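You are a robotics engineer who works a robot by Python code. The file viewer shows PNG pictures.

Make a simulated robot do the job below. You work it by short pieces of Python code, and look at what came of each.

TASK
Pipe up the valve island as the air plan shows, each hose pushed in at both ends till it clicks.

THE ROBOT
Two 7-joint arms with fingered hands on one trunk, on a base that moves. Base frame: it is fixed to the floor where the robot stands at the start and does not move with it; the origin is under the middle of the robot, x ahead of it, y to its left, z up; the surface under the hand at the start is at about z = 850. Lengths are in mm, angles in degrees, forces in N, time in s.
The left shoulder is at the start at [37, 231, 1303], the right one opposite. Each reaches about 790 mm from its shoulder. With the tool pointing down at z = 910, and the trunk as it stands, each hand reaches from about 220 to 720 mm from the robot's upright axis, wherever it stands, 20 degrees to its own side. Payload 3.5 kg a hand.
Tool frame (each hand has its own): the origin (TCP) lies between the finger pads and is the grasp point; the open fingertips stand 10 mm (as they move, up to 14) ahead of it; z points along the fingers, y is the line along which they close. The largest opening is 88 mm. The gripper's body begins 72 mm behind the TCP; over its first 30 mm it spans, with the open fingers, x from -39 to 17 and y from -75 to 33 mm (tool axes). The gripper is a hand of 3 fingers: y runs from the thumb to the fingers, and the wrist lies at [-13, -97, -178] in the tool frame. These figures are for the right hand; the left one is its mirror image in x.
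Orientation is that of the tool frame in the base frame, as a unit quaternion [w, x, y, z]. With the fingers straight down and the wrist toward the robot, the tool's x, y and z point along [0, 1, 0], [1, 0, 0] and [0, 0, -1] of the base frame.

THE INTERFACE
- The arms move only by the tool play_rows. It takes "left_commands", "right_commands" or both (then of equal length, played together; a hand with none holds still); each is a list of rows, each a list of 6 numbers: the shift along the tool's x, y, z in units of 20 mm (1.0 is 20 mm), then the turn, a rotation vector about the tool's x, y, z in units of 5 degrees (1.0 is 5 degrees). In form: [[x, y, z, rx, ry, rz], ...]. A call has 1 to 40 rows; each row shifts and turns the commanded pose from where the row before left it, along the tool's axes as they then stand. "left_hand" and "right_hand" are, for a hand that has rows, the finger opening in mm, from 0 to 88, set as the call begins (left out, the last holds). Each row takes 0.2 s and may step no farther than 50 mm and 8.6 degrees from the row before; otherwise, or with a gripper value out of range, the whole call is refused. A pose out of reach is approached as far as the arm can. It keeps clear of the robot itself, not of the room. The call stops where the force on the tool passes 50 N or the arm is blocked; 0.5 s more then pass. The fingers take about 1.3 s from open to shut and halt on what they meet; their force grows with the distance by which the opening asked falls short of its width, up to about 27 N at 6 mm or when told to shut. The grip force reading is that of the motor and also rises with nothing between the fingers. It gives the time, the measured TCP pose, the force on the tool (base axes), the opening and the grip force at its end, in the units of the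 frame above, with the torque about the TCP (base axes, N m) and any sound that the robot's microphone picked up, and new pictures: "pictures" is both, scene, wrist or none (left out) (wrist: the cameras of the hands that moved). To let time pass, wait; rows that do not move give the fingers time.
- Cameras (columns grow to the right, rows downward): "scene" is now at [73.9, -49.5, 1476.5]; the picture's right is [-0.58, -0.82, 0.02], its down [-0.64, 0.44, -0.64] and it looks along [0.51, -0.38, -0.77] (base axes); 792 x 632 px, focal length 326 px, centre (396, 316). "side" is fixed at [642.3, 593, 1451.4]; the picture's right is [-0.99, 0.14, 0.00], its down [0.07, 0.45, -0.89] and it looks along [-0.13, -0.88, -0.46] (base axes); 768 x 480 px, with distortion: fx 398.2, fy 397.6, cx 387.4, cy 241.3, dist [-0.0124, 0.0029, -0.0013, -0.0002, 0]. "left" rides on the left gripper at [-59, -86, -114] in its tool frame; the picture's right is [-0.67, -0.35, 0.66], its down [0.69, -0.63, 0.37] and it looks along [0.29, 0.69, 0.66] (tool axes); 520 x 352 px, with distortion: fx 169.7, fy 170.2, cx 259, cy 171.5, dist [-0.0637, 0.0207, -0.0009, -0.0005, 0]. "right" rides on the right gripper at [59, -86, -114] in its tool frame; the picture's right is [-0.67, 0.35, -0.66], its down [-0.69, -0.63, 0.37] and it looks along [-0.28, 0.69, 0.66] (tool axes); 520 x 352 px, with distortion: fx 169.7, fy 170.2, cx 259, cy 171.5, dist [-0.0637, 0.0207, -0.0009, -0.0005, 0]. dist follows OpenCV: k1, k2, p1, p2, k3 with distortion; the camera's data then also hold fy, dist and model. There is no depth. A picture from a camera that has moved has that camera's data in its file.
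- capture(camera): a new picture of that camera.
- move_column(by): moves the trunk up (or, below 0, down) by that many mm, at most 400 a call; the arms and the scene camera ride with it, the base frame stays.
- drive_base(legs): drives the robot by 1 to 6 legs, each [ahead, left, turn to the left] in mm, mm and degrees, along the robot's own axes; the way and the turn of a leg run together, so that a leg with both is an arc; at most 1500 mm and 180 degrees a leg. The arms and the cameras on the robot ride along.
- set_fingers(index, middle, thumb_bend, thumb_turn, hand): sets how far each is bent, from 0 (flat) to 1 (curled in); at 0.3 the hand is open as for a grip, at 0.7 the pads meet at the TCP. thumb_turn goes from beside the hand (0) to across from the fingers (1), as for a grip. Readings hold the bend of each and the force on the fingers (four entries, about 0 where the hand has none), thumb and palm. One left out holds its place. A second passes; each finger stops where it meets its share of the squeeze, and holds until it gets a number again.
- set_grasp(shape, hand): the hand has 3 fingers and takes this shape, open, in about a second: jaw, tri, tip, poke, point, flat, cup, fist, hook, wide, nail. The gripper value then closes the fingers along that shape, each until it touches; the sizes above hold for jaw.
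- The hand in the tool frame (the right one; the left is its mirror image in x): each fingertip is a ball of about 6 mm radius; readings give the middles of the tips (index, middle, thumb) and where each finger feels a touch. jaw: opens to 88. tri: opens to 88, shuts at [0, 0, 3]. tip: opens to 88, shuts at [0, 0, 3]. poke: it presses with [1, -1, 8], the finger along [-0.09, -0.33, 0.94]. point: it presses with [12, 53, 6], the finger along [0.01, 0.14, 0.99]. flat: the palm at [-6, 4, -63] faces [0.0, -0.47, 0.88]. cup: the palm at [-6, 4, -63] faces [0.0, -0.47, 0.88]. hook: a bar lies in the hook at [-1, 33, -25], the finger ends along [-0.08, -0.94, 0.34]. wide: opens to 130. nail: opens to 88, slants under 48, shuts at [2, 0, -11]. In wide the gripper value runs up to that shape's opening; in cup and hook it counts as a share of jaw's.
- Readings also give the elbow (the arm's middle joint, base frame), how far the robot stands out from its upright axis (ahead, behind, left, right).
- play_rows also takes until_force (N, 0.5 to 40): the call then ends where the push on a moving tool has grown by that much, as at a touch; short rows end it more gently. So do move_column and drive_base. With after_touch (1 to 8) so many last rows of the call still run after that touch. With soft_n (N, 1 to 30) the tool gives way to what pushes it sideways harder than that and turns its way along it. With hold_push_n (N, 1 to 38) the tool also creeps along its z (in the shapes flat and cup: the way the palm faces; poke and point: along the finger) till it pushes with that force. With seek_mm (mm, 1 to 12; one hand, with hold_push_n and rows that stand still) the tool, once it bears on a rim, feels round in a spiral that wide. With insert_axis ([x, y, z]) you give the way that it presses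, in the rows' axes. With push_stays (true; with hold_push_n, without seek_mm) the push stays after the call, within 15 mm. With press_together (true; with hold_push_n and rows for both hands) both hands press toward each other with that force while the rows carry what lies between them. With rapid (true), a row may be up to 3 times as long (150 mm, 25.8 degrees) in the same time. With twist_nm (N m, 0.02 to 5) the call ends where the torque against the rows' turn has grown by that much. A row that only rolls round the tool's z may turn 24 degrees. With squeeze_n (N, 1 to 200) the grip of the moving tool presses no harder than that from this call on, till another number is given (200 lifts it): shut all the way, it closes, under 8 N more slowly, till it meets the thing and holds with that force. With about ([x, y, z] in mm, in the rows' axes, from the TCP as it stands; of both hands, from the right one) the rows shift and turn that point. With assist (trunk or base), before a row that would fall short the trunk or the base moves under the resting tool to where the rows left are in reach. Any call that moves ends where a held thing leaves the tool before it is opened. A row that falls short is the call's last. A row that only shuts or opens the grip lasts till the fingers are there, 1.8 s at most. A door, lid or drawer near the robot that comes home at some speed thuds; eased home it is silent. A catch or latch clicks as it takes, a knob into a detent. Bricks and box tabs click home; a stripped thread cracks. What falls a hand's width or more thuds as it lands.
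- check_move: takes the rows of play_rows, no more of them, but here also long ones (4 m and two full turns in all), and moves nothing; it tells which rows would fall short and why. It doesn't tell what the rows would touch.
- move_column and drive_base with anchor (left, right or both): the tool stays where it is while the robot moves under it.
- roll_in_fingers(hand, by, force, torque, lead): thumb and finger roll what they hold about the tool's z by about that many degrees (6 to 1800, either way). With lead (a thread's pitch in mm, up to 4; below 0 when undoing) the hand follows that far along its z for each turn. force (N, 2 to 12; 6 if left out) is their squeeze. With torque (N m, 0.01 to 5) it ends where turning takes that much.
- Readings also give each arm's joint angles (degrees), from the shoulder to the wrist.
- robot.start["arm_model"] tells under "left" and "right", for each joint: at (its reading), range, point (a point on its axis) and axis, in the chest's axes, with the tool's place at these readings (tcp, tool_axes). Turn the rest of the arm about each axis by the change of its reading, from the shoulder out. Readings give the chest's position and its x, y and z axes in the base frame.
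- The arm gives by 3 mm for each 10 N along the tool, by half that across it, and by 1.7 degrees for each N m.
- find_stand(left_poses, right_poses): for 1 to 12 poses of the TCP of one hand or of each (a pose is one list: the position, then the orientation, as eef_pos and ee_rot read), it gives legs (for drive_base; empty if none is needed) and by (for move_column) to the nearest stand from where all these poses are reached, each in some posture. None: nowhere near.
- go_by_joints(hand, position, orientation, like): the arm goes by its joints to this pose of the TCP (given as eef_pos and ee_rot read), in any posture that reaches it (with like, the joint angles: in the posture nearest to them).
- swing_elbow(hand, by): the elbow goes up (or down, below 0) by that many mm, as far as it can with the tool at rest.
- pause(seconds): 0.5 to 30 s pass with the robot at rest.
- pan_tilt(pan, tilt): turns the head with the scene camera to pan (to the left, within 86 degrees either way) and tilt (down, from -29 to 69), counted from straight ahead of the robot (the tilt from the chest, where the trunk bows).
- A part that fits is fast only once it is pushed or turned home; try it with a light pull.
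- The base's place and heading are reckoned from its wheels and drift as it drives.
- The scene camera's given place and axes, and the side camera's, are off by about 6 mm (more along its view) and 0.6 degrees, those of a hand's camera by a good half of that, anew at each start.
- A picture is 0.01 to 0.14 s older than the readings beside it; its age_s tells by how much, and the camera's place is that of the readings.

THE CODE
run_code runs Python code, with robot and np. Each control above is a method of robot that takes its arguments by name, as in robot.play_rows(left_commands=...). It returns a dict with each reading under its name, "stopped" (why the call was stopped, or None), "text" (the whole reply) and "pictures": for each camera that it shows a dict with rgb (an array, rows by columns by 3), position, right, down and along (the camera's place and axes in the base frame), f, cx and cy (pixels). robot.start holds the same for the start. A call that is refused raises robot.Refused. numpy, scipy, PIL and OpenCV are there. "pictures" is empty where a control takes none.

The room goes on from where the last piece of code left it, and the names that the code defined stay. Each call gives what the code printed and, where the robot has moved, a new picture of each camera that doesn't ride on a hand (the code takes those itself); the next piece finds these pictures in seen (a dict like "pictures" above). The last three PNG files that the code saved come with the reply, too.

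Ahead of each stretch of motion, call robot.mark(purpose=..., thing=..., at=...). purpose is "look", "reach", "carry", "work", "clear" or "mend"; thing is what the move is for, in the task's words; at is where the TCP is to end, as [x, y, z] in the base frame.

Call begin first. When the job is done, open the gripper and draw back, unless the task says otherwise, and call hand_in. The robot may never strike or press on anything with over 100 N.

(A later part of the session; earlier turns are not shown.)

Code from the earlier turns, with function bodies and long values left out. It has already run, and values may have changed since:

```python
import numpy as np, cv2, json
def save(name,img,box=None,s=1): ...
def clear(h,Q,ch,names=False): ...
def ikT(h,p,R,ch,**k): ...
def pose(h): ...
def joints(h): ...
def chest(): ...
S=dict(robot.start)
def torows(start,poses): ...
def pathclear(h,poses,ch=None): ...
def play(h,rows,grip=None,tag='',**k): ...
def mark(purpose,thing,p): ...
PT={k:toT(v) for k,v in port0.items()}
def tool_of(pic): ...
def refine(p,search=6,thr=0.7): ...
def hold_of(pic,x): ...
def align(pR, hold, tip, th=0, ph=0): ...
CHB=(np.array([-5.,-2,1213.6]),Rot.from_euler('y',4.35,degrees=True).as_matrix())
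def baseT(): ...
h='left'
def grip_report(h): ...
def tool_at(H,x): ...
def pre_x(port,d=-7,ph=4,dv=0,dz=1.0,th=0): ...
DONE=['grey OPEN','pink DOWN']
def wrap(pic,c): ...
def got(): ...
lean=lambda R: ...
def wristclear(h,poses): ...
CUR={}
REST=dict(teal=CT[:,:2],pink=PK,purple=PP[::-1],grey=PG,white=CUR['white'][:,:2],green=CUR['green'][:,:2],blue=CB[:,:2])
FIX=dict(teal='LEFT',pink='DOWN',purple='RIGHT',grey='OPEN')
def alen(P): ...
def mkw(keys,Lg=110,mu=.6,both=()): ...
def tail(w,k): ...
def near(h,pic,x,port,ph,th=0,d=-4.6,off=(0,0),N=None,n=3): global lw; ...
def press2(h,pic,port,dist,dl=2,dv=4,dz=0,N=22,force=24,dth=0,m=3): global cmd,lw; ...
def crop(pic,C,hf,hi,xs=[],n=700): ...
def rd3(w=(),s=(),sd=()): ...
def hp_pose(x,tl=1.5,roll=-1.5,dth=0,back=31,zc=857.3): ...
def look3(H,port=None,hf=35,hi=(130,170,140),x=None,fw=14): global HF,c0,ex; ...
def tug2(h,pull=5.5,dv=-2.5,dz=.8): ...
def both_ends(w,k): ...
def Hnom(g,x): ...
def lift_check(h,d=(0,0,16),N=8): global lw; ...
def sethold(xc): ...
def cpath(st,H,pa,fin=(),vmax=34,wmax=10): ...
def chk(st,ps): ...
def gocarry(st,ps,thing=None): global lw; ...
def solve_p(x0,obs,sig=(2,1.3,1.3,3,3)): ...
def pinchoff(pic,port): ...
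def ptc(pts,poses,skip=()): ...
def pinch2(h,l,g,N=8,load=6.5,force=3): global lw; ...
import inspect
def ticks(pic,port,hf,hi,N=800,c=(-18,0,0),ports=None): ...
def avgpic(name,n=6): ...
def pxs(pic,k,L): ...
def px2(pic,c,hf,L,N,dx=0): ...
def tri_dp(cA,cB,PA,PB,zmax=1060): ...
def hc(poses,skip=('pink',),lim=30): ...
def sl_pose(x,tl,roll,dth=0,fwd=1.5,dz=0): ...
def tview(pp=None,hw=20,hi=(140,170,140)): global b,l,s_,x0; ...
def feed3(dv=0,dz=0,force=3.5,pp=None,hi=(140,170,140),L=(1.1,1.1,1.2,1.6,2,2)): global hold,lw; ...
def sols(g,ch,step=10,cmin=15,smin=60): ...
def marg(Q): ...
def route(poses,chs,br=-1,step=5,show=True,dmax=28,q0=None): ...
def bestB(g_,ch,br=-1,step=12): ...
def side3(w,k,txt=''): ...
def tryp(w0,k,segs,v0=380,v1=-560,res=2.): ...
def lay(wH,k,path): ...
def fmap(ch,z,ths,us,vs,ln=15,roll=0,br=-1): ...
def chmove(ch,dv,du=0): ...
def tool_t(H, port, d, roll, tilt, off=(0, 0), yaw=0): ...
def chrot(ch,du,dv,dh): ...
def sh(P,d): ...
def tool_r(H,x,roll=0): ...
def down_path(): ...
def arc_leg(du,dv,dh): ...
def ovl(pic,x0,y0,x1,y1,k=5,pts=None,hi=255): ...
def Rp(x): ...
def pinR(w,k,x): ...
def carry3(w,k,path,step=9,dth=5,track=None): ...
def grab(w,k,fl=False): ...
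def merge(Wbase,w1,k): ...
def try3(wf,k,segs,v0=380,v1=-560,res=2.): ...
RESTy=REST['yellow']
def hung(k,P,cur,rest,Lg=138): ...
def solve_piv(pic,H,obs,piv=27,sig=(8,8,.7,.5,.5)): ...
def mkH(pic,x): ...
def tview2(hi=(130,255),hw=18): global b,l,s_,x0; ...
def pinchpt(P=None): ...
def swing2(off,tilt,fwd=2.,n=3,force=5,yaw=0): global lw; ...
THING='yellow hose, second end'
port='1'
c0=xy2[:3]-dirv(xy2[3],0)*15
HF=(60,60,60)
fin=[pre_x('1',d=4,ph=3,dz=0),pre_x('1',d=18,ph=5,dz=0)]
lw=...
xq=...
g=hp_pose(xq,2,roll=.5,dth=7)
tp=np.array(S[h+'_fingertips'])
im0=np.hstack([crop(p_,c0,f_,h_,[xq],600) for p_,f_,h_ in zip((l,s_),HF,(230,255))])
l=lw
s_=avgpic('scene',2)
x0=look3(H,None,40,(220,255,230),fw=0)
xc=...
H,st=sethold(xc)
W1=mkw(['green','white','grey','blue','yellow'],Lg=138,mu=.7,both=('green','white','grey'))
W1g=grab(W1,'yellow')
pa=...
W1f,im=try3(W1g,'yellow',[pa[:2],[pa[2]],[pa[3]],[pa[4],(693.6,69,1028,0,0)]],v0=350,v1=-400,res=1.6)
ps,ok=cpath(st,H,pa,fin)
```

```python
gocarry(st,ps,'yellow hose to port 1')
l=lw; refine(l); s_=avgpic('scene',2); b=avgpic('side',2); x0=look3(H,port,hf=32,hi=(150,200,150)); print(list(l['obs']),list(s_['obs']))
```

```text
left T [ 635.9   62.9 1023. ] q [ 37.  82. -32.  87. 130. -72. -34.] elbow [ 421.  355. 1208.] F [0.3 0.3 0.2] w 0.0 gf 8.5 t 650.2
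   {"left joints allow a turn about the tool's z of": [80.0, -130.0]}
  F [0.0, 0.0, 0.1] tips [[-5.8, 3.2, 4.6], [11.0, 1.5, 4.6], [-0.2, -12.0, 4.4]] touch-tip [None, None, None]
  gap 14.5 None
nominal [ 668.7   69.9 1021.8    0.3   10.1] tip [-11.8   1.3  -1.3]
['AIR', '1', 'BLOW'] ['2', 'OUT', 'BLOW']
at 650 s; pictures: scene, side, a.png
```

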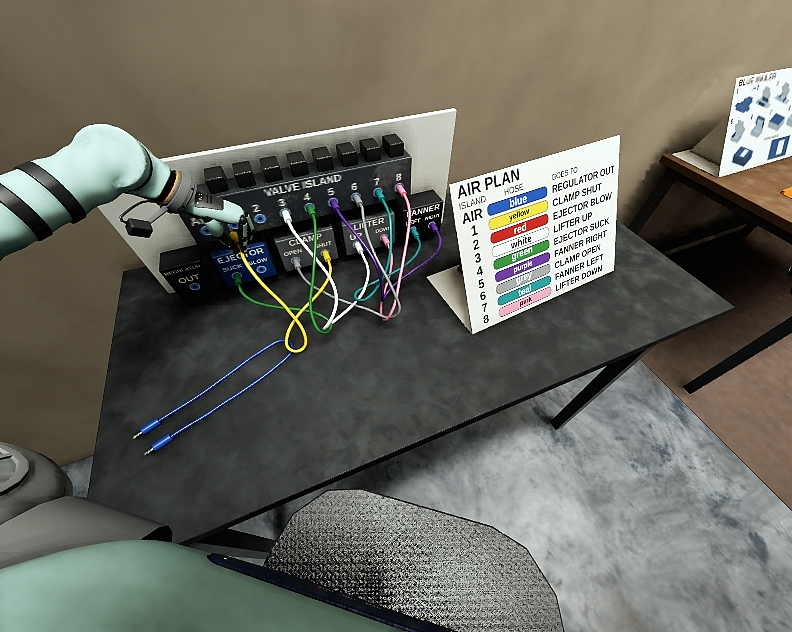

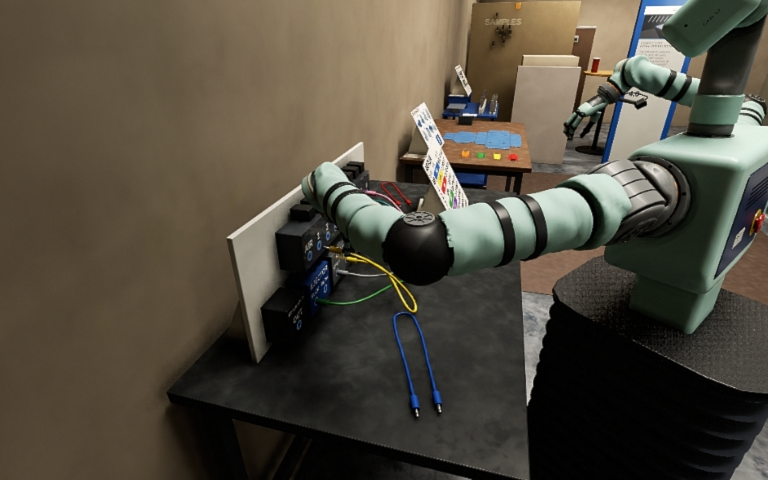

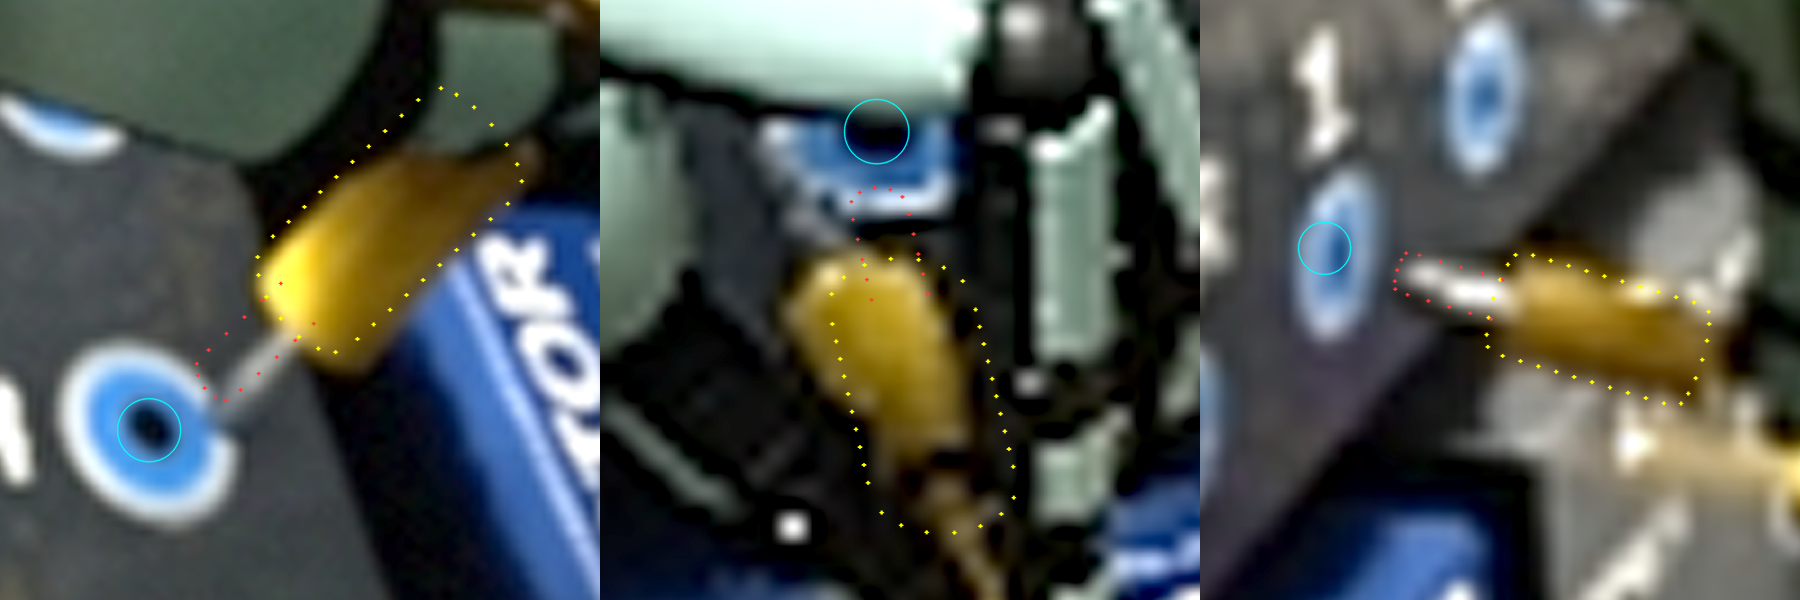

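```python
x=solve_p(x0,rd3(w=[('pt',228,408,28,1.),('ln',262,372,.4),('ln',310,315,.5),('ln',440,205,.7)],s=[('ln',812,222,1.),('ln',852,300,.8),('ln',940,490,1.)],sd=[('ln',1410-11,270-5,.7),('pt',1515-11,298-5,13,1.),('pt',1718-11,352-5,-13,1.2)]),sig=(3,4,3,8,6))
look3(H,port,hf=32,hi=(150,200,150),x=x); Hx=mkH(l,x)
e=align(tool_of(l),hold_of(l,x),PT[port]+[-4,0,0],1,7); e2=sh(e,(26,0,0)); print(lean(e[1]),pathclear(h,[e])[0],pathclear(h,[e2])[0],wristclear(h,[e2]),chk(tool_of(l),[e,e2]))
```

```text
x [ 666.6   72.5 1023.     7.8   15. ] d [-2.1  2.6  1.2  7.4  4.9] res [-1.   0.4 -0.8  0.5 -2.2 -0.3  0.5  0.9  1.   0.9  1.5 -0.9  1.5] tip [-14.7   7.4   2.2]
nominal [ 668.7   69.9 1021.8    0.3   10.1] tip [-11.8   1.3  -1.3]
hold [ 28.9 -11.    3.4] [ 1.  -0.2 -0.2]
-2.0519153332167934 (23, 'island', 3) (3, 'sol', 2) 65.74714865859983 every row is in reach
left fingertips at the last pose, as now bent (base frame): [[633.0, -216.0, 1026.0], [648.0, -223.0, 1025.0], [647.0, -207.0, 1026.0]]
at 650 s; pictures: scene, side, a.png
```

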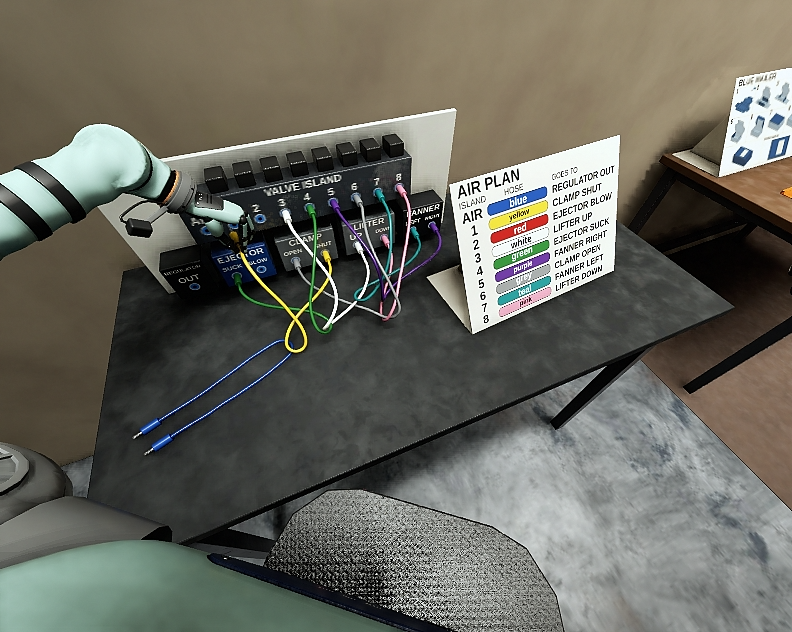

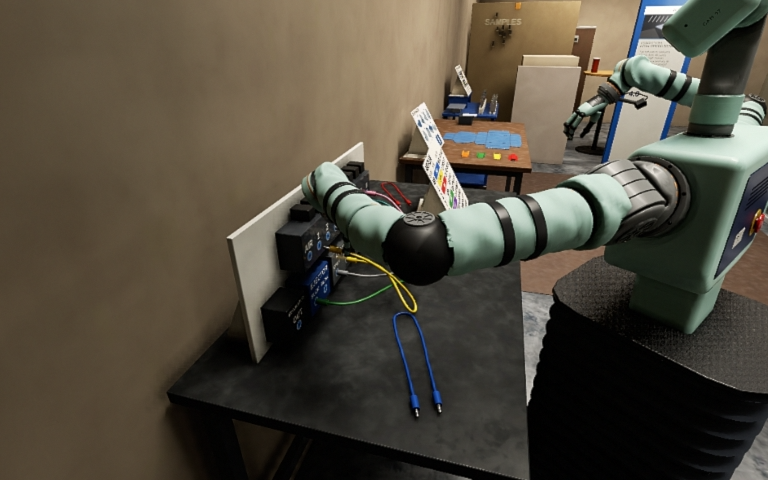

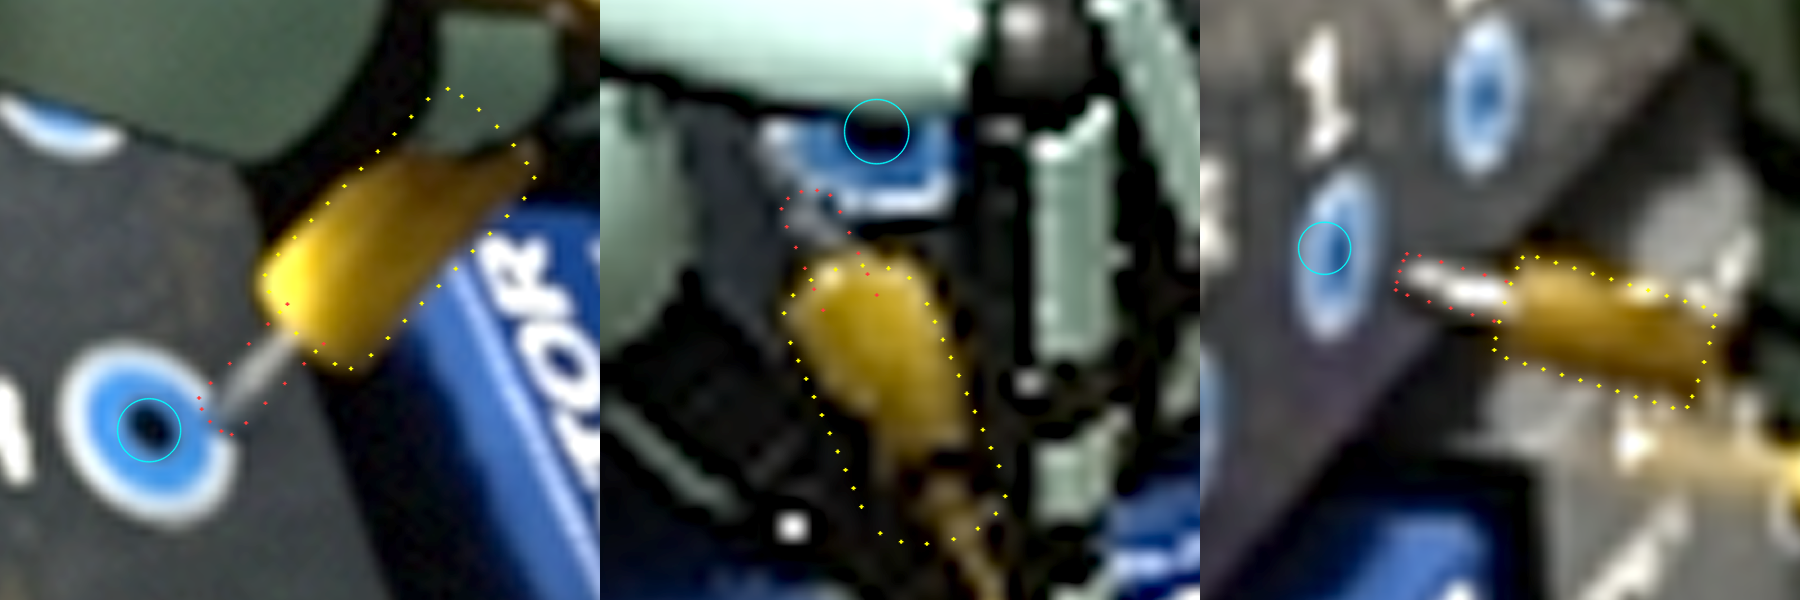

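```python
mark('work','yellow hose into port 1',PT[port]+[-45,-6,2])
H=near(h,l,x,port,ph=7.5,th=2,d=-4,off=(0,0))
tview(['1','2'],hi=(150,200,150))
```

```text
clear (23, 'island', 3) wrist 68.9 
left T [ 644.4   60.7 1028.9] q [ 46.  76. -35.  74. 140. -88. -35.] elbow [ 443.  324. 1200.] F [ 0.   0.  -0.9] w 0.0 gf 8.6 t 652.1
   {"left joints allow a turn about the tool's z of": [50.0, -150.0]}
  F [0.1, 0.1, 0.0] tips [[-5.8, 3.2, 4.6], [11.0, 1.5, 4.6], [-0.2, -12.0, 4.4]] touch-tip [None, None, None]
model tip [-3.7 -1.3  0.5] [1.9 7.9]
at 652 s; pictures: scene, side, b.png
```

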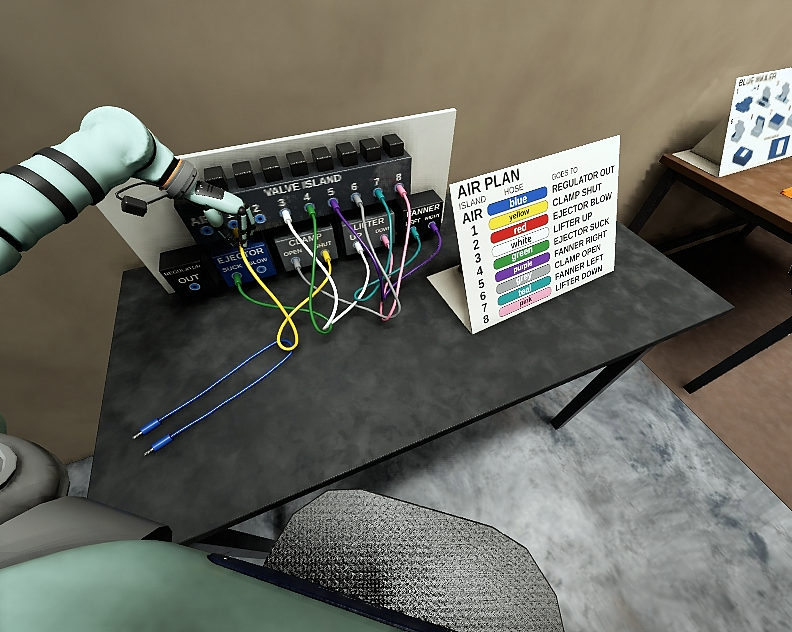

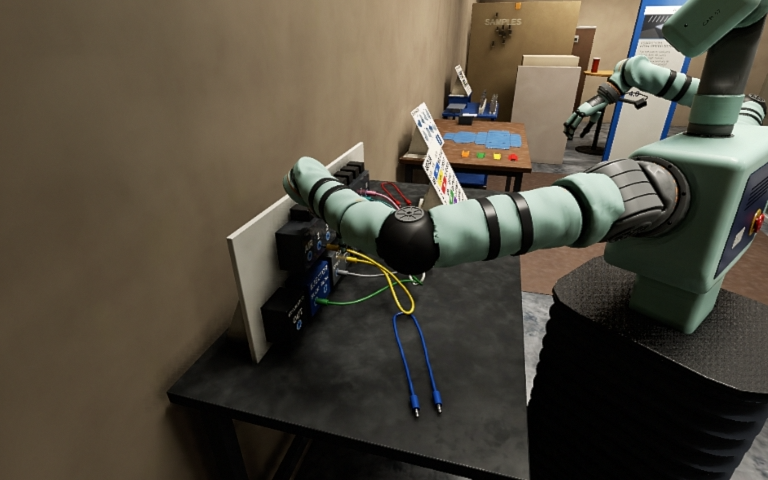

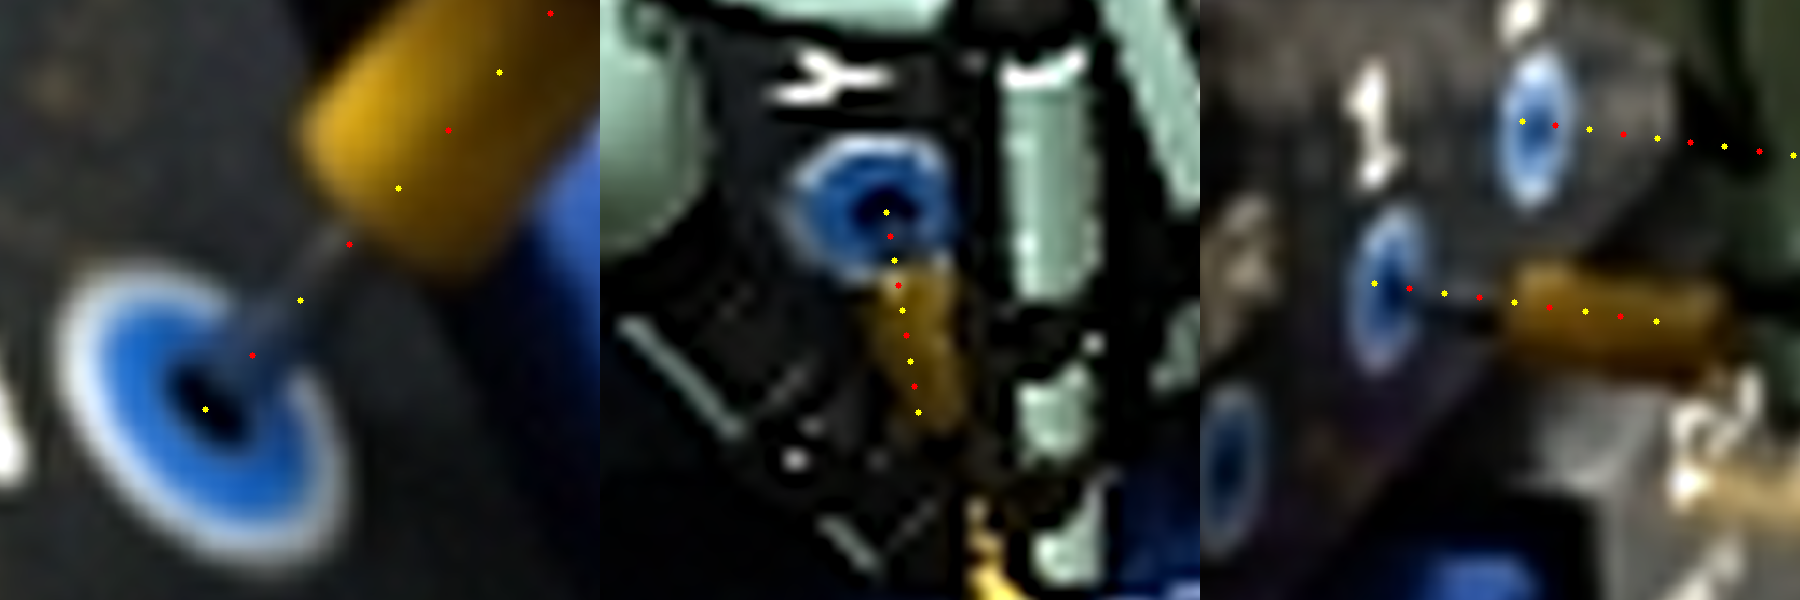

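```python
feed3(.5,-.6,pp=['1','2'],hi=(150,200,150),L=(1.1,1.1,1.2,1.6,2,2))
```

```text
left T [ 652.2   60.6 1027.5] q [ 47.  74. -36.  71. 140. -90. -36.] elbow [ 444.  316. 1196.] F [-2.5 -0.6 -0.1] w 0.0 gf 8.1 t 654.3
  STOPPED stopped in row 7 (left hand): the force on the tool changed by as much as was asked; the commanded pose now lies on the row's line, as far along as the tool got
   {"left joints allow a turn about the tool's z of": [50.0, -150.0], 'stopped in row 7 (left hand)': "the force on the tool changed by as much as was asked; the commanded pose now lies on the row's line, as far along as the tool got"}
  F [0.1, 0.0, 0.0] tips [[-5.8, 3.2, 4.6], [11.0, 1.5, 4.6], [-0.2, -12.0, 4.4]] touch-tip [None, None, None]
model tip [ 3.4 -0.6 -0.9] [1.9 7.9]
at 654 s; pictures: scene, side, b.png
```

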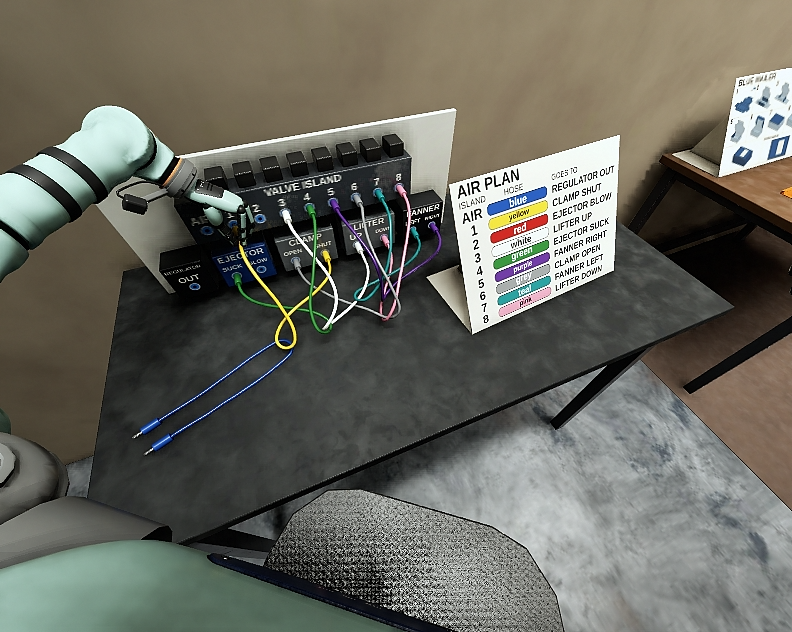

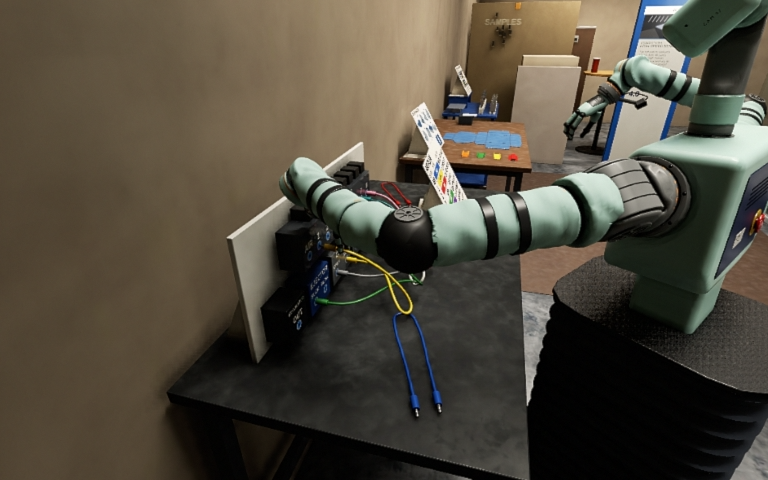

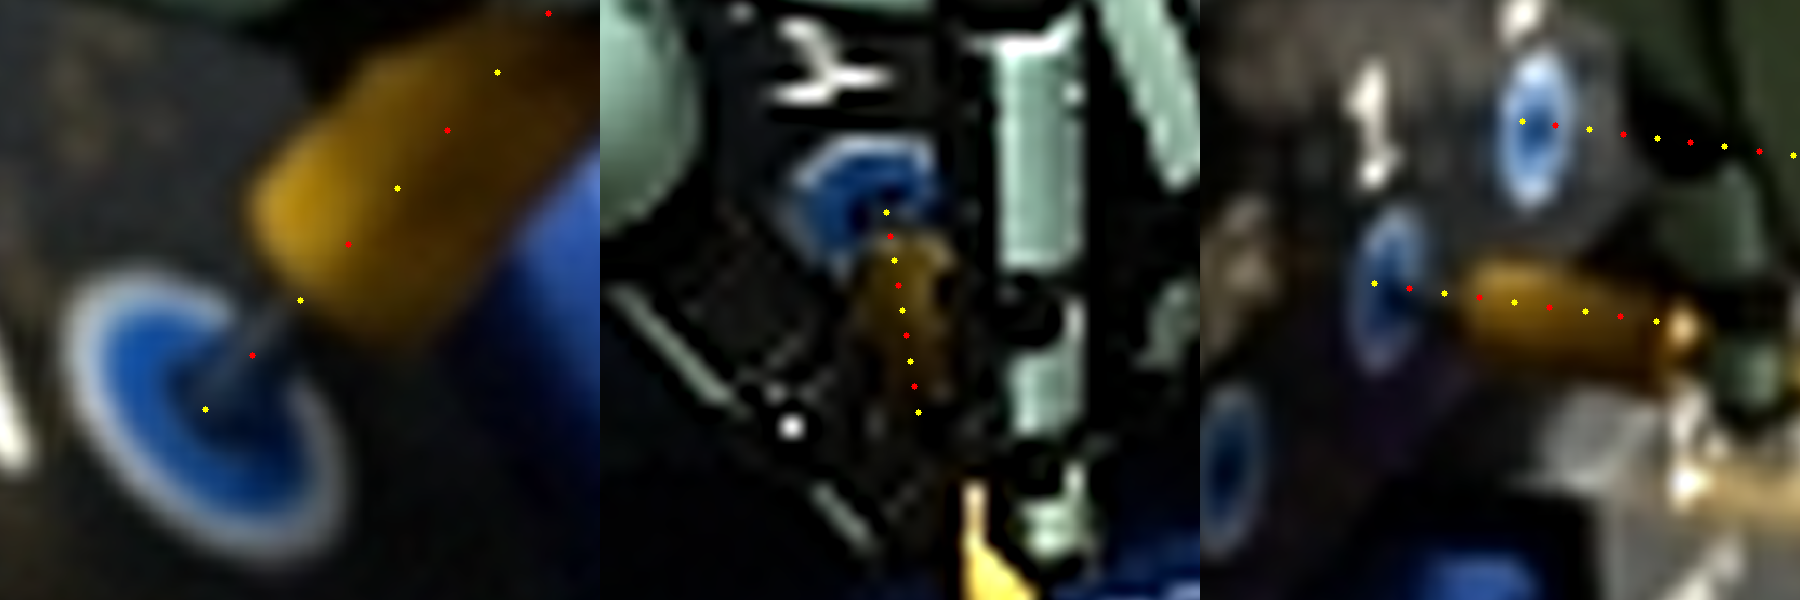

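```python
o=pinchoff(l,port)
st,ps=swing2((float(np.clip(-.3-o[1],-4,4)),float(np.clip(-2-o[2],0,7))),3,fwd=2.,n=3); print((ps[-1][0]-st[0]).round(1))
r=play(h,torows(st,ps),until_force=6,pictures='wrist'); lw=wrap(r['pictures'][h],h); l=lw; refine(l); grip_report(h); o=pinchoff(l,port)
if not r['stopped'] and o[0]>-56:
    hd=press2(h,l,port,20,dl=2,dv=1.2,dz=0.3,N=27,force=20,m=2)
    if hd and 'snap' in str(hd): F=tug2(h,dv=-1.5,dz=.3)
tview(['1','2'],hw=28,hi=(150,200,150))
```

```text
pinch-port [-53.3  -3.   -5.3] axis in tool [ 1.  -0.2 -0. ]
wrist 72.8 {}
[1.8 2.8 3.2]
left T [ 651.7   63.9 1031. ] q [ 45.  76. -34.  74. 138. -87. -37.] elbow [ 444.  325. 1201.] F [-5.  -0.  -0.2] w 0.0 gf 8.2 t 655.3
   {"left joints allow a turn about the tool's z of": [50.0, -150.0]}
  F [0.0, 0.4, 0.1] tips [[-5.8, 3.2, 4.6], [9.9, 1.4, 4.2], [0.5, -11.6, 4.0]] touch-tip [None, None, None]
pinch-port [-52.4  -0.9  -0.5] axis in tool [ 1.  -0.2  0. ]
  lean + 2.0 wrist 71.9 (10, 'island', 4)
left T [ 665.6   62.7 1033.9] q [ 47.  74. -34.  69. 138. -89. -40.] elbow [ 448.  317. 1196.] F [-21.9  -0.7  -1. ] w 0.0 gf 27.0 t 657.2
   {'left_touch': [None, [11.7, -0.9, 5.1], None], "left joints allow a turn about the tool's z of": [60.0, -150.0], 'heard': 'snap'}
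  F [0.0, 6.4, 0.0] tips [[-5.8, 3.2, 4.6], [8.4, 0.9, 4.8], [0.5, -10.0, 3.7]] touch-tip [None, [3.3, -1.8, 0.3], None]
heard snap F [-21.9  -0.7  -1. ] M [-9. 94. 80.] moved [11.4 -0.8  2.3]
left T [ 658.8   65.3 1032.4] q [ 44.  77. -33.  76. 136. -85. -38.] elbow [ 439.  330. 1200.] F [11.4 -0.2  0.4] w 0.0 gf 27.0 t 658.3
   {'left_mean force': [9.76, -4.81, 2.25], 'right_mean force': [0.05, -0.28, -0.17], "left joints allow a turn about the tool's z of": [60.0, -150.0]}
  pull [10.9 -0.4  2.2] None
model tip [8.5 2.2 9.4] [ 1.7 12.7]
at 658 s; pictures: scene, side, b.png
```

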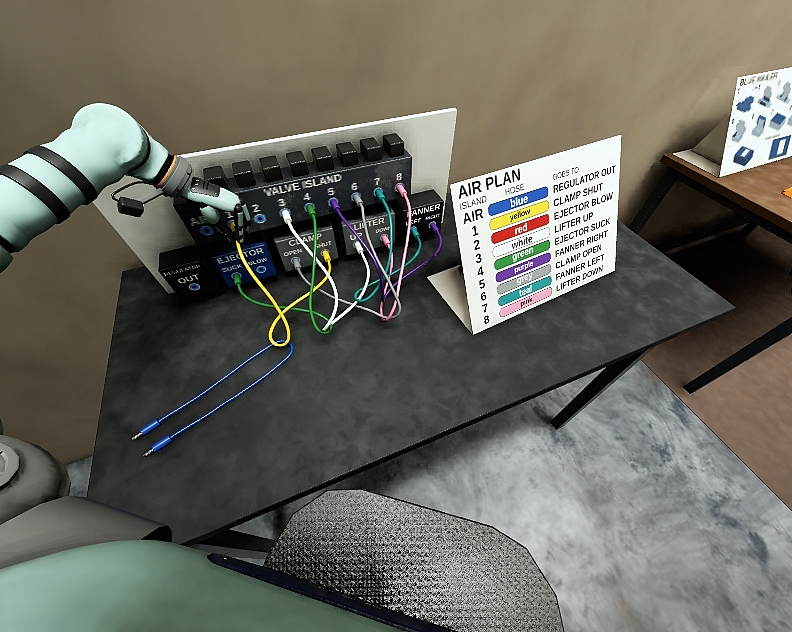

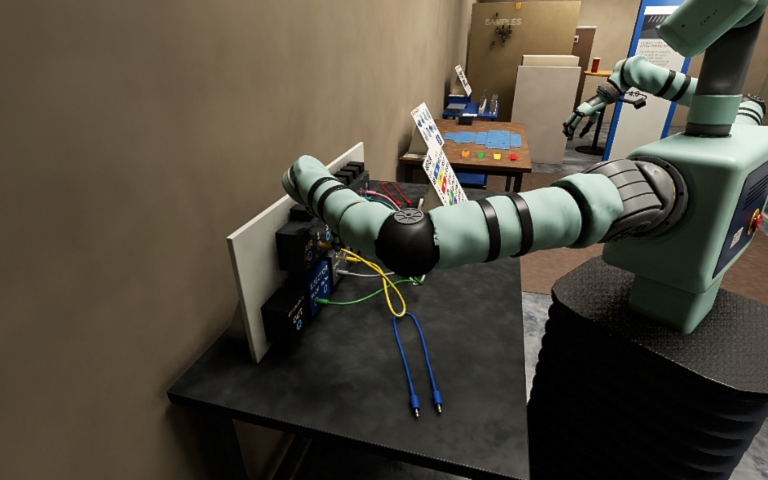

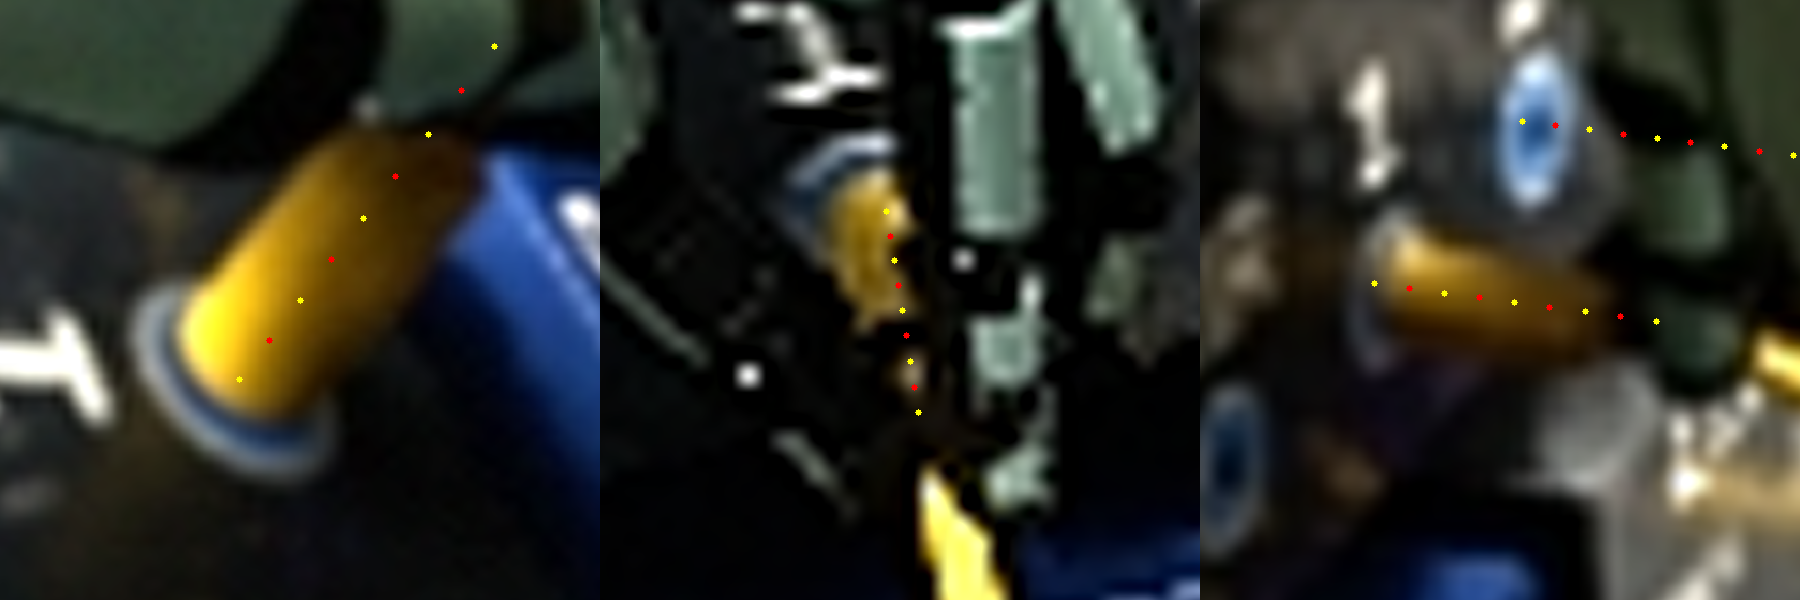

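```python
DONE.append('yellow 1'); THING='red hose, first end'
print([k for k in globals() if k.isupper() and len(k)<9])
xr_i=np.array([698,-638,857,123,0.]); xr_o=np.array([657,-650,857,123,0.])
for nm,x_ in (('inner',xr_i),('outer',xr_o)):
    for dth in (-10,0,6):
        g_=hp_pose(x_,2,roll=.5,dth=dth); print(nm,dth,g_[0].round(),(g_[0]+g_[1]@[13,-97,-178]).round(),pathclear(h,[g_])[0],pathclear(h,[sh(g_,(0,0,30))])[0])
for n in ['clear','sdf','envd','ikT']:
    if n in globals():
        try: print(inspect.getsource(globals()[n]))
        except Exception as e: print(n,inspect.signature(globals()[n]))
```

```text
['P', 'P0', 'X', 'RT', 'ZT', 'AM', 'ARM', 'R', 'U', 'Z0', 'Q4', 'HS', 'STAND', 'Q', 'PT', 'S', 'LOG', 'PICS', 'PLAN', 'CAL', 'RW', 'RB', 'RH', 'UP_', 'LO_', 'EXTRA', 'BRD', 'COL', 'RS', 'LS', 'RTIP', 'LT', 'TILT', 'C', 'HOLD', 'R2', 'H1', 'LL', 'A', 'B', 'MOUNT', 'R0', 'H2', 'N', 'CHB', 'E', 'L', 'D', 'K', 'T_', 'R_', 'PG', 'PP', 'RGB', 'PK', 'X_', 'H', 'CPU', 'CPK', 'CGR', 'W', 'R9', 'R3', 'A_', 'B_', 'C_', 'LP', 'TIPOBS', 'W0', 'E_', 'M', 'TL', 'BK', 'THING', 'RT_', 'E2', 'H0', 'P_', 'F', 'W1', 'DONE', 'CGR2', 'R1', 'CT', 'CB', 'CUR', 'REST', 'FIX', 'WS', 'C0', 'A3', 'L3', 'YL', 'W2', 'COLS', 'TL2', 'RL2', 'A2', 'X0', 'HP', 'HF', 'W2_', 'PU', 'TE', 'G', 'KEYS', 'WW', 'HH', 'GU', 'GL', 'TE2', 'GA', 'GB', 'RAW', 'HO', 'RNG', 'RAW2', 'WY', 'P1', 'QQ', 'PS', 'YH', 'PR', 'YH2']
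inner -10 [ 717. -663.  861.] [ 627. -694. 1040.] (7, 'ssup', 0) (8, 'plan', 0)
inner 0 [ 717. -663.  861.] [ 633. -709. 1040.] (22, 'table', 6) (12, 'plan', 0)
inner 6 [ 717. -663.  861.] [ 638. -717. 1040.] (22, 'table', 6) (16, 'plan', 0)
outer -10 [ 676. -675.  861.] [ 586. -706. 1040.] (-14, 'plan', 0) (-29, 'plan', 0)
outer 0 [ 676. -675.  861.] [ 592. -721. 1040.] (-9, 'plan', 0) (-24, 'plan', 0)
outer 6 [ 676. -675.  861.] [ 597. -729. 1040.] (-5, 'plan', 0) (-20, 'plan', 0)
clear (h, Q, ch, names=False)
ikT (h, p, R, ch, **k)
at 658 s; pictures: none, as the robot has not moved
```

```python
chN=chest(); bN=np.array(baseT()); print(chN[0].round(),bN.round(1),np.degrees(np.arccos(chN[1][2,2])),CHB[0],np.degrees(np.arccos(CHB[1][2,2])))
def chAt(u,v,hd,dz=0):
    c,f=chrot(chN,u-bN[0],v-bN[1],hd-bN[2]); return (c[0]+[0,0,dz],c[1])
gR=hp_pose(xr_i,2,roll=.5,dth=6); out=[]
for hd in (-90,-75,-60,-45,-30,-10):
  for v in (-650,-800,-950,-1100):
    for dz in (0,80,-80):
        ch=chAt(0,v,hd,dz); Q=ikT(h,gR[0],gR[1],ch,q1s=np.arange(-63,168,8.))
        if not len(Q): continue
        a,b_,s=clear(h,Q,ch); sc=np.minimum.reduce([marg(Q),np.abs(Q[:,5])-5,a,(s-40)*.5,Q[:,3]-15])
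        for br in (1,-1):
            m=Q[:,5]*br>0
            if m.any():
                j=np.where(m)[0][sc[m].argmax()]
                if sc[j]>0: print(hd,v,dz,'A' if br>0 else 'B',Q[j].round().astype(int).tolist(),'sc',round(sc[j]),'clear',round(a[j]))
```

```text
[  -7.   27. 1231.] [ -1.6  25.7 -36.4] 3.624307494008151 [  -5.    -2.  1213.6] 4.349999999999995
-90 -650 0 A [57, 44, 139, 93, 106, 47, 157] sc 8 clear 8
-90 -650 0 B [57, 44, 139, 93, -49, -47, 2] sc 7 clear 7
-90 -650 -80 A [57, 41, 124, 101, 99, 67, 153] sc 12 clear 12
-90 -650 -80 B [57, 41, 124, 101, -45, -67, 9] sc 12 clear 12
-90 -800 0 A [17, 32, 128, 89, 125, 81, 154] sc 10 clear 10
-90 -800 0 B [17, 32, 128, 89, -8, -81, 21] sc 10 clear 10
-90 -800 80 A [17, 31, 135, 77, 131, 63, 162] sc 4 clear 4
-90 -800 80 B [17, 31, 135, 77, -15, -63, 16] sc 4 clear 4
-90 -800 -80 A [17, 37, 124, 97, 116, 98, 144] sc 21 clear 21
-90 -800 -80 B [17, 37, 124, 97, -4, -98, 24] sc 21 clear 21
-90 -950 0 A [-15, 88, -123, 70, 110, 31, 106] sc 15 clear 15
-90 -950 0 B [-15, 88, -123, 70, -54, -31, -58] sc 15 clear 15
-90 -950 80 A [-15, 74, -123, 55, 114, 25, 112] sc 11 clear 11
-90 -950 80 B [-15, 74, -123, 55, -53, -25, -56] sc 11 clear 11
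-90 -950 -80 A [-15, 99, -127, 79, 99, 36, 109] sc 17 clear 17
-90 -950 -80 B [-15, 99, -127, 79, -62, -36, -52] sc 17 clear 17
-90 -1100 -80 A [-47, 68, -121, 33, 91, 51, 133] sc 16 clear 16
-90 -1100 -80 B [-47, 68, -121, 33, -62, -51, -20] sc 16 clear 16
-75 -650 -80 A [81, 30, 125, 100, 90, 46, 163] sc 4 clear 4
-75 -650 -80 B [81, 30, 125, 100, -67, -46, 7] sc 4 clear 4
-75 -800 0 A [49, 33, 128, 93, 116, 62, 146] sc 14 clear 14
-75 -800 0 B [49, 33, 128, 93, -31, -62, 0] sc 14 clear 14
-75 -800 80 A [41, 29, 132, 80, 122, 51, 157] sc 8 clear 8
-75 -800 80 B [41, 29, 132, 80, -31, -51, 4] sc 8 clear 8
-75 -800 -80 A [49, 34, 116, 101, 108, 80, 142] sc 20 clear 20
-75 -800 -80 B [49, 34, 116, 101, -27, -80, 7] sc 19 clear 19
-75 -950 0 A [17, 36, 125, 80, 132, 78, 146] sc 17 clear 17
-75 -950 0 B [17, 36, 125, 80, -4, -78, 10] sc 17 clear 17
-75 -950 80 A [17, 36, 133, 66, 136, 59, 151] sc 12 clear 12
-75 -950 80 B [17, 36, 133, 66, -13, -59, 2] sc 11 clear 11
-75 -950 -80 A [17, 41, 120, 88, 124, 95, 139] sc 23 clear 23
-75 -950 -80 B [17, 41, 120, 88, 0, -95, 15] sc 23 clear 23
-75 -1100 0 A [-15, 82, -126, 46, 89, 33, 124] sc 13 clear 13
-75 -1100 0 B [-15, 82, -126, 46, -74, -33, -40] sc 13 clear 13
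-75 -1100 -80 A [-15, 94, -126, 58, 84, 38, 119] sc 16 clear 16
-75 -1100 -80 B [-15, 47, 126, 58, 17, -85, 17] sc 17 clear 17
-60 -800 0 A [65, 21, 122, 91, 108, 51, 155] sc 9 clear 9
-60 -800 0 B [65, 21, 122, 91, -45, -51, 2] sc 9 clear 9
-60 -800 80 A [65, 29, 141, 78, 112, 28, 155] sc 4 clear 4
-60 -800 80 B [65, 29, 141, 78, -54, -28, -10] sc 4 clear 4
-60 -800 -80 A [65, 20, 109, 99, 101, 70, 150] sc 14 clear 14
-60 -800 -80 B [65, 20, 109, 99, -40, -70, 8] sc 14 clear 14
-60 -950 0 A [49, 36, 125, 83, 120, 61, 137] sc 18 clear 18
-60 -950 0 B [49, 36, 125, 83, -27, -61, -10] sc 18 clear 18
-60 -950 80 A [41, 34, 130, 70, 126, 49, 147] sc 11 clear 11
-60 -950 80 B [41, 34, 130, 70, -28, -49, -8] sc 11 clear 11
-60 -950 -80 A [57, 40, 120, 91, 110, 71, 130] sc 23 clear 23
-60 -950 -80 B [57, 40, 120, 91, -31, -71, -11] sc 23 clear 23
-60 -1100 0 A [17, 47, 122, 58, 135, 68, 144] sc 16 clear 16
-60 -1100 0 B [17, 47, 122, 58, -7, -68, 2] sc 16 clear 16
-60 -1100 80 A [9, 47, 121, 38, 143, 50, 158] sc 7 clear 7
-60 -1100 80 B [9, 47, 121, 38, -11, -50, 4] sc 7 clear 7
-60 -1100 -80 A [25, 53, 122, 68, 124, 80, 134] sc 23 clear 23
-60 -1100 -80 B [25, 53, 122, 68, -11, -80, -1] sc 23 clear 23
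-45 -800 -80 A [81, 8, 113, 91, 90, 54, 163] sc 4 clear 4
-45 -800 -80 B [81, 8, 113, 91, -61, -54, 12] sc 4 clear 4
-45 -950 0 A [65, 25, 121, 79, 111, 50, 145] sc 12 clear 12
-45 -950 0 B [65, 25, 121, 79, -43, -50, -9] sc 12 clear 12
-45 -950 80 A [57, 26, 126, 65, 114, 38, 155] sc 7 clear 7
-45 -950 80 B [57, 26, 126, 65, -46, -38, -6] sc 7 clear 7
-45 -950 -80 A [57, 21, 98, 88, 108, 78, 146] sc 17 clear 17
-45 -950 -80 B [57, 21, 98, 88, -28, -78, 9] sc 17 clear 17
-45 -1100 0 A [49, 45, 124, 60, 116, 54, 139] sc 16 clear 16
-45 -1100 0 B [49, 45, 124, 60, -35, -54, -13] sc 15 clear 15
-45 -1100 80 A [41, 48, 139, 40, 112, 36, 150] sc 8 clear 8
-45 -1100 80 B [41, 48, 139, 40, -49, -36, -12] sc 8 clear 8
-45 -1100 -80 A [49, 43, 109, 70, 115, 74, 136] sc 21 clear 21
-45 -1100 -80 B [49, 43, 109, 70, -24, -74, -3] sc 21 clear 21
-30 -950 0 A [73, 13, 116, 68, 97, 43, 163] sc 4 clear 4
-30 -950 0 B [73, 13, 116, 68, -61, -43, 5] sc 4 clear 4
-30 -950 -80 A [73, 10, 100, 78, 98, 63, 156] sc 10 clear 10
-30 -950 -80 B [73, 10, 100, 78, -49, -63, 10] sc 10 clear 10
-30 -1100 0 A [57, 32, 107, 52, 111, 52, 155] sc 9 clear 9
-30 -1100 0 B [57, 32, 107, 52, -41, -52, 2] sc 9 clear 9
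-30 -1100 -80 A [65, 31, 103, 63, 106, 64, 145] sc 15 clear 15
-30 -1100 -80 B [65, 31, 103, 63, -39, -64, 0] sc 15 clear 15
at 658 s; pictures: none, as the robot has not moved
```

```python
import inspect
print(DONE, THING)
print(pose(h), joints(h), baseT())
```

```text
['grey OPEN', 'pink DOWN', 'purple RIGHT', 'teal LEFT', 'white UP', 'teal 7', 'purple 5', 'grey 6', 'white 3', 'green SUCK', 'green 4', 'pink 8', 'yellow SHUT', 'yellow 1'] red hose, first end
(array([ 658.8,   65.3, 1032.4]), array([[ 1. , -0.2,  0.1],
       [-0.2, -1. ,  0. ],
       [ 0.1, -0. , -1. ]])) [ 43.9  76.6 -33.1  75.9 136.5 -85.3 -37.9] (np.float64(-1.5708516162953288), np.float64(25.657889869356328), np.float64(-36.41198752853255))
at 658 s; pictures: none, as the robot has not moved
```

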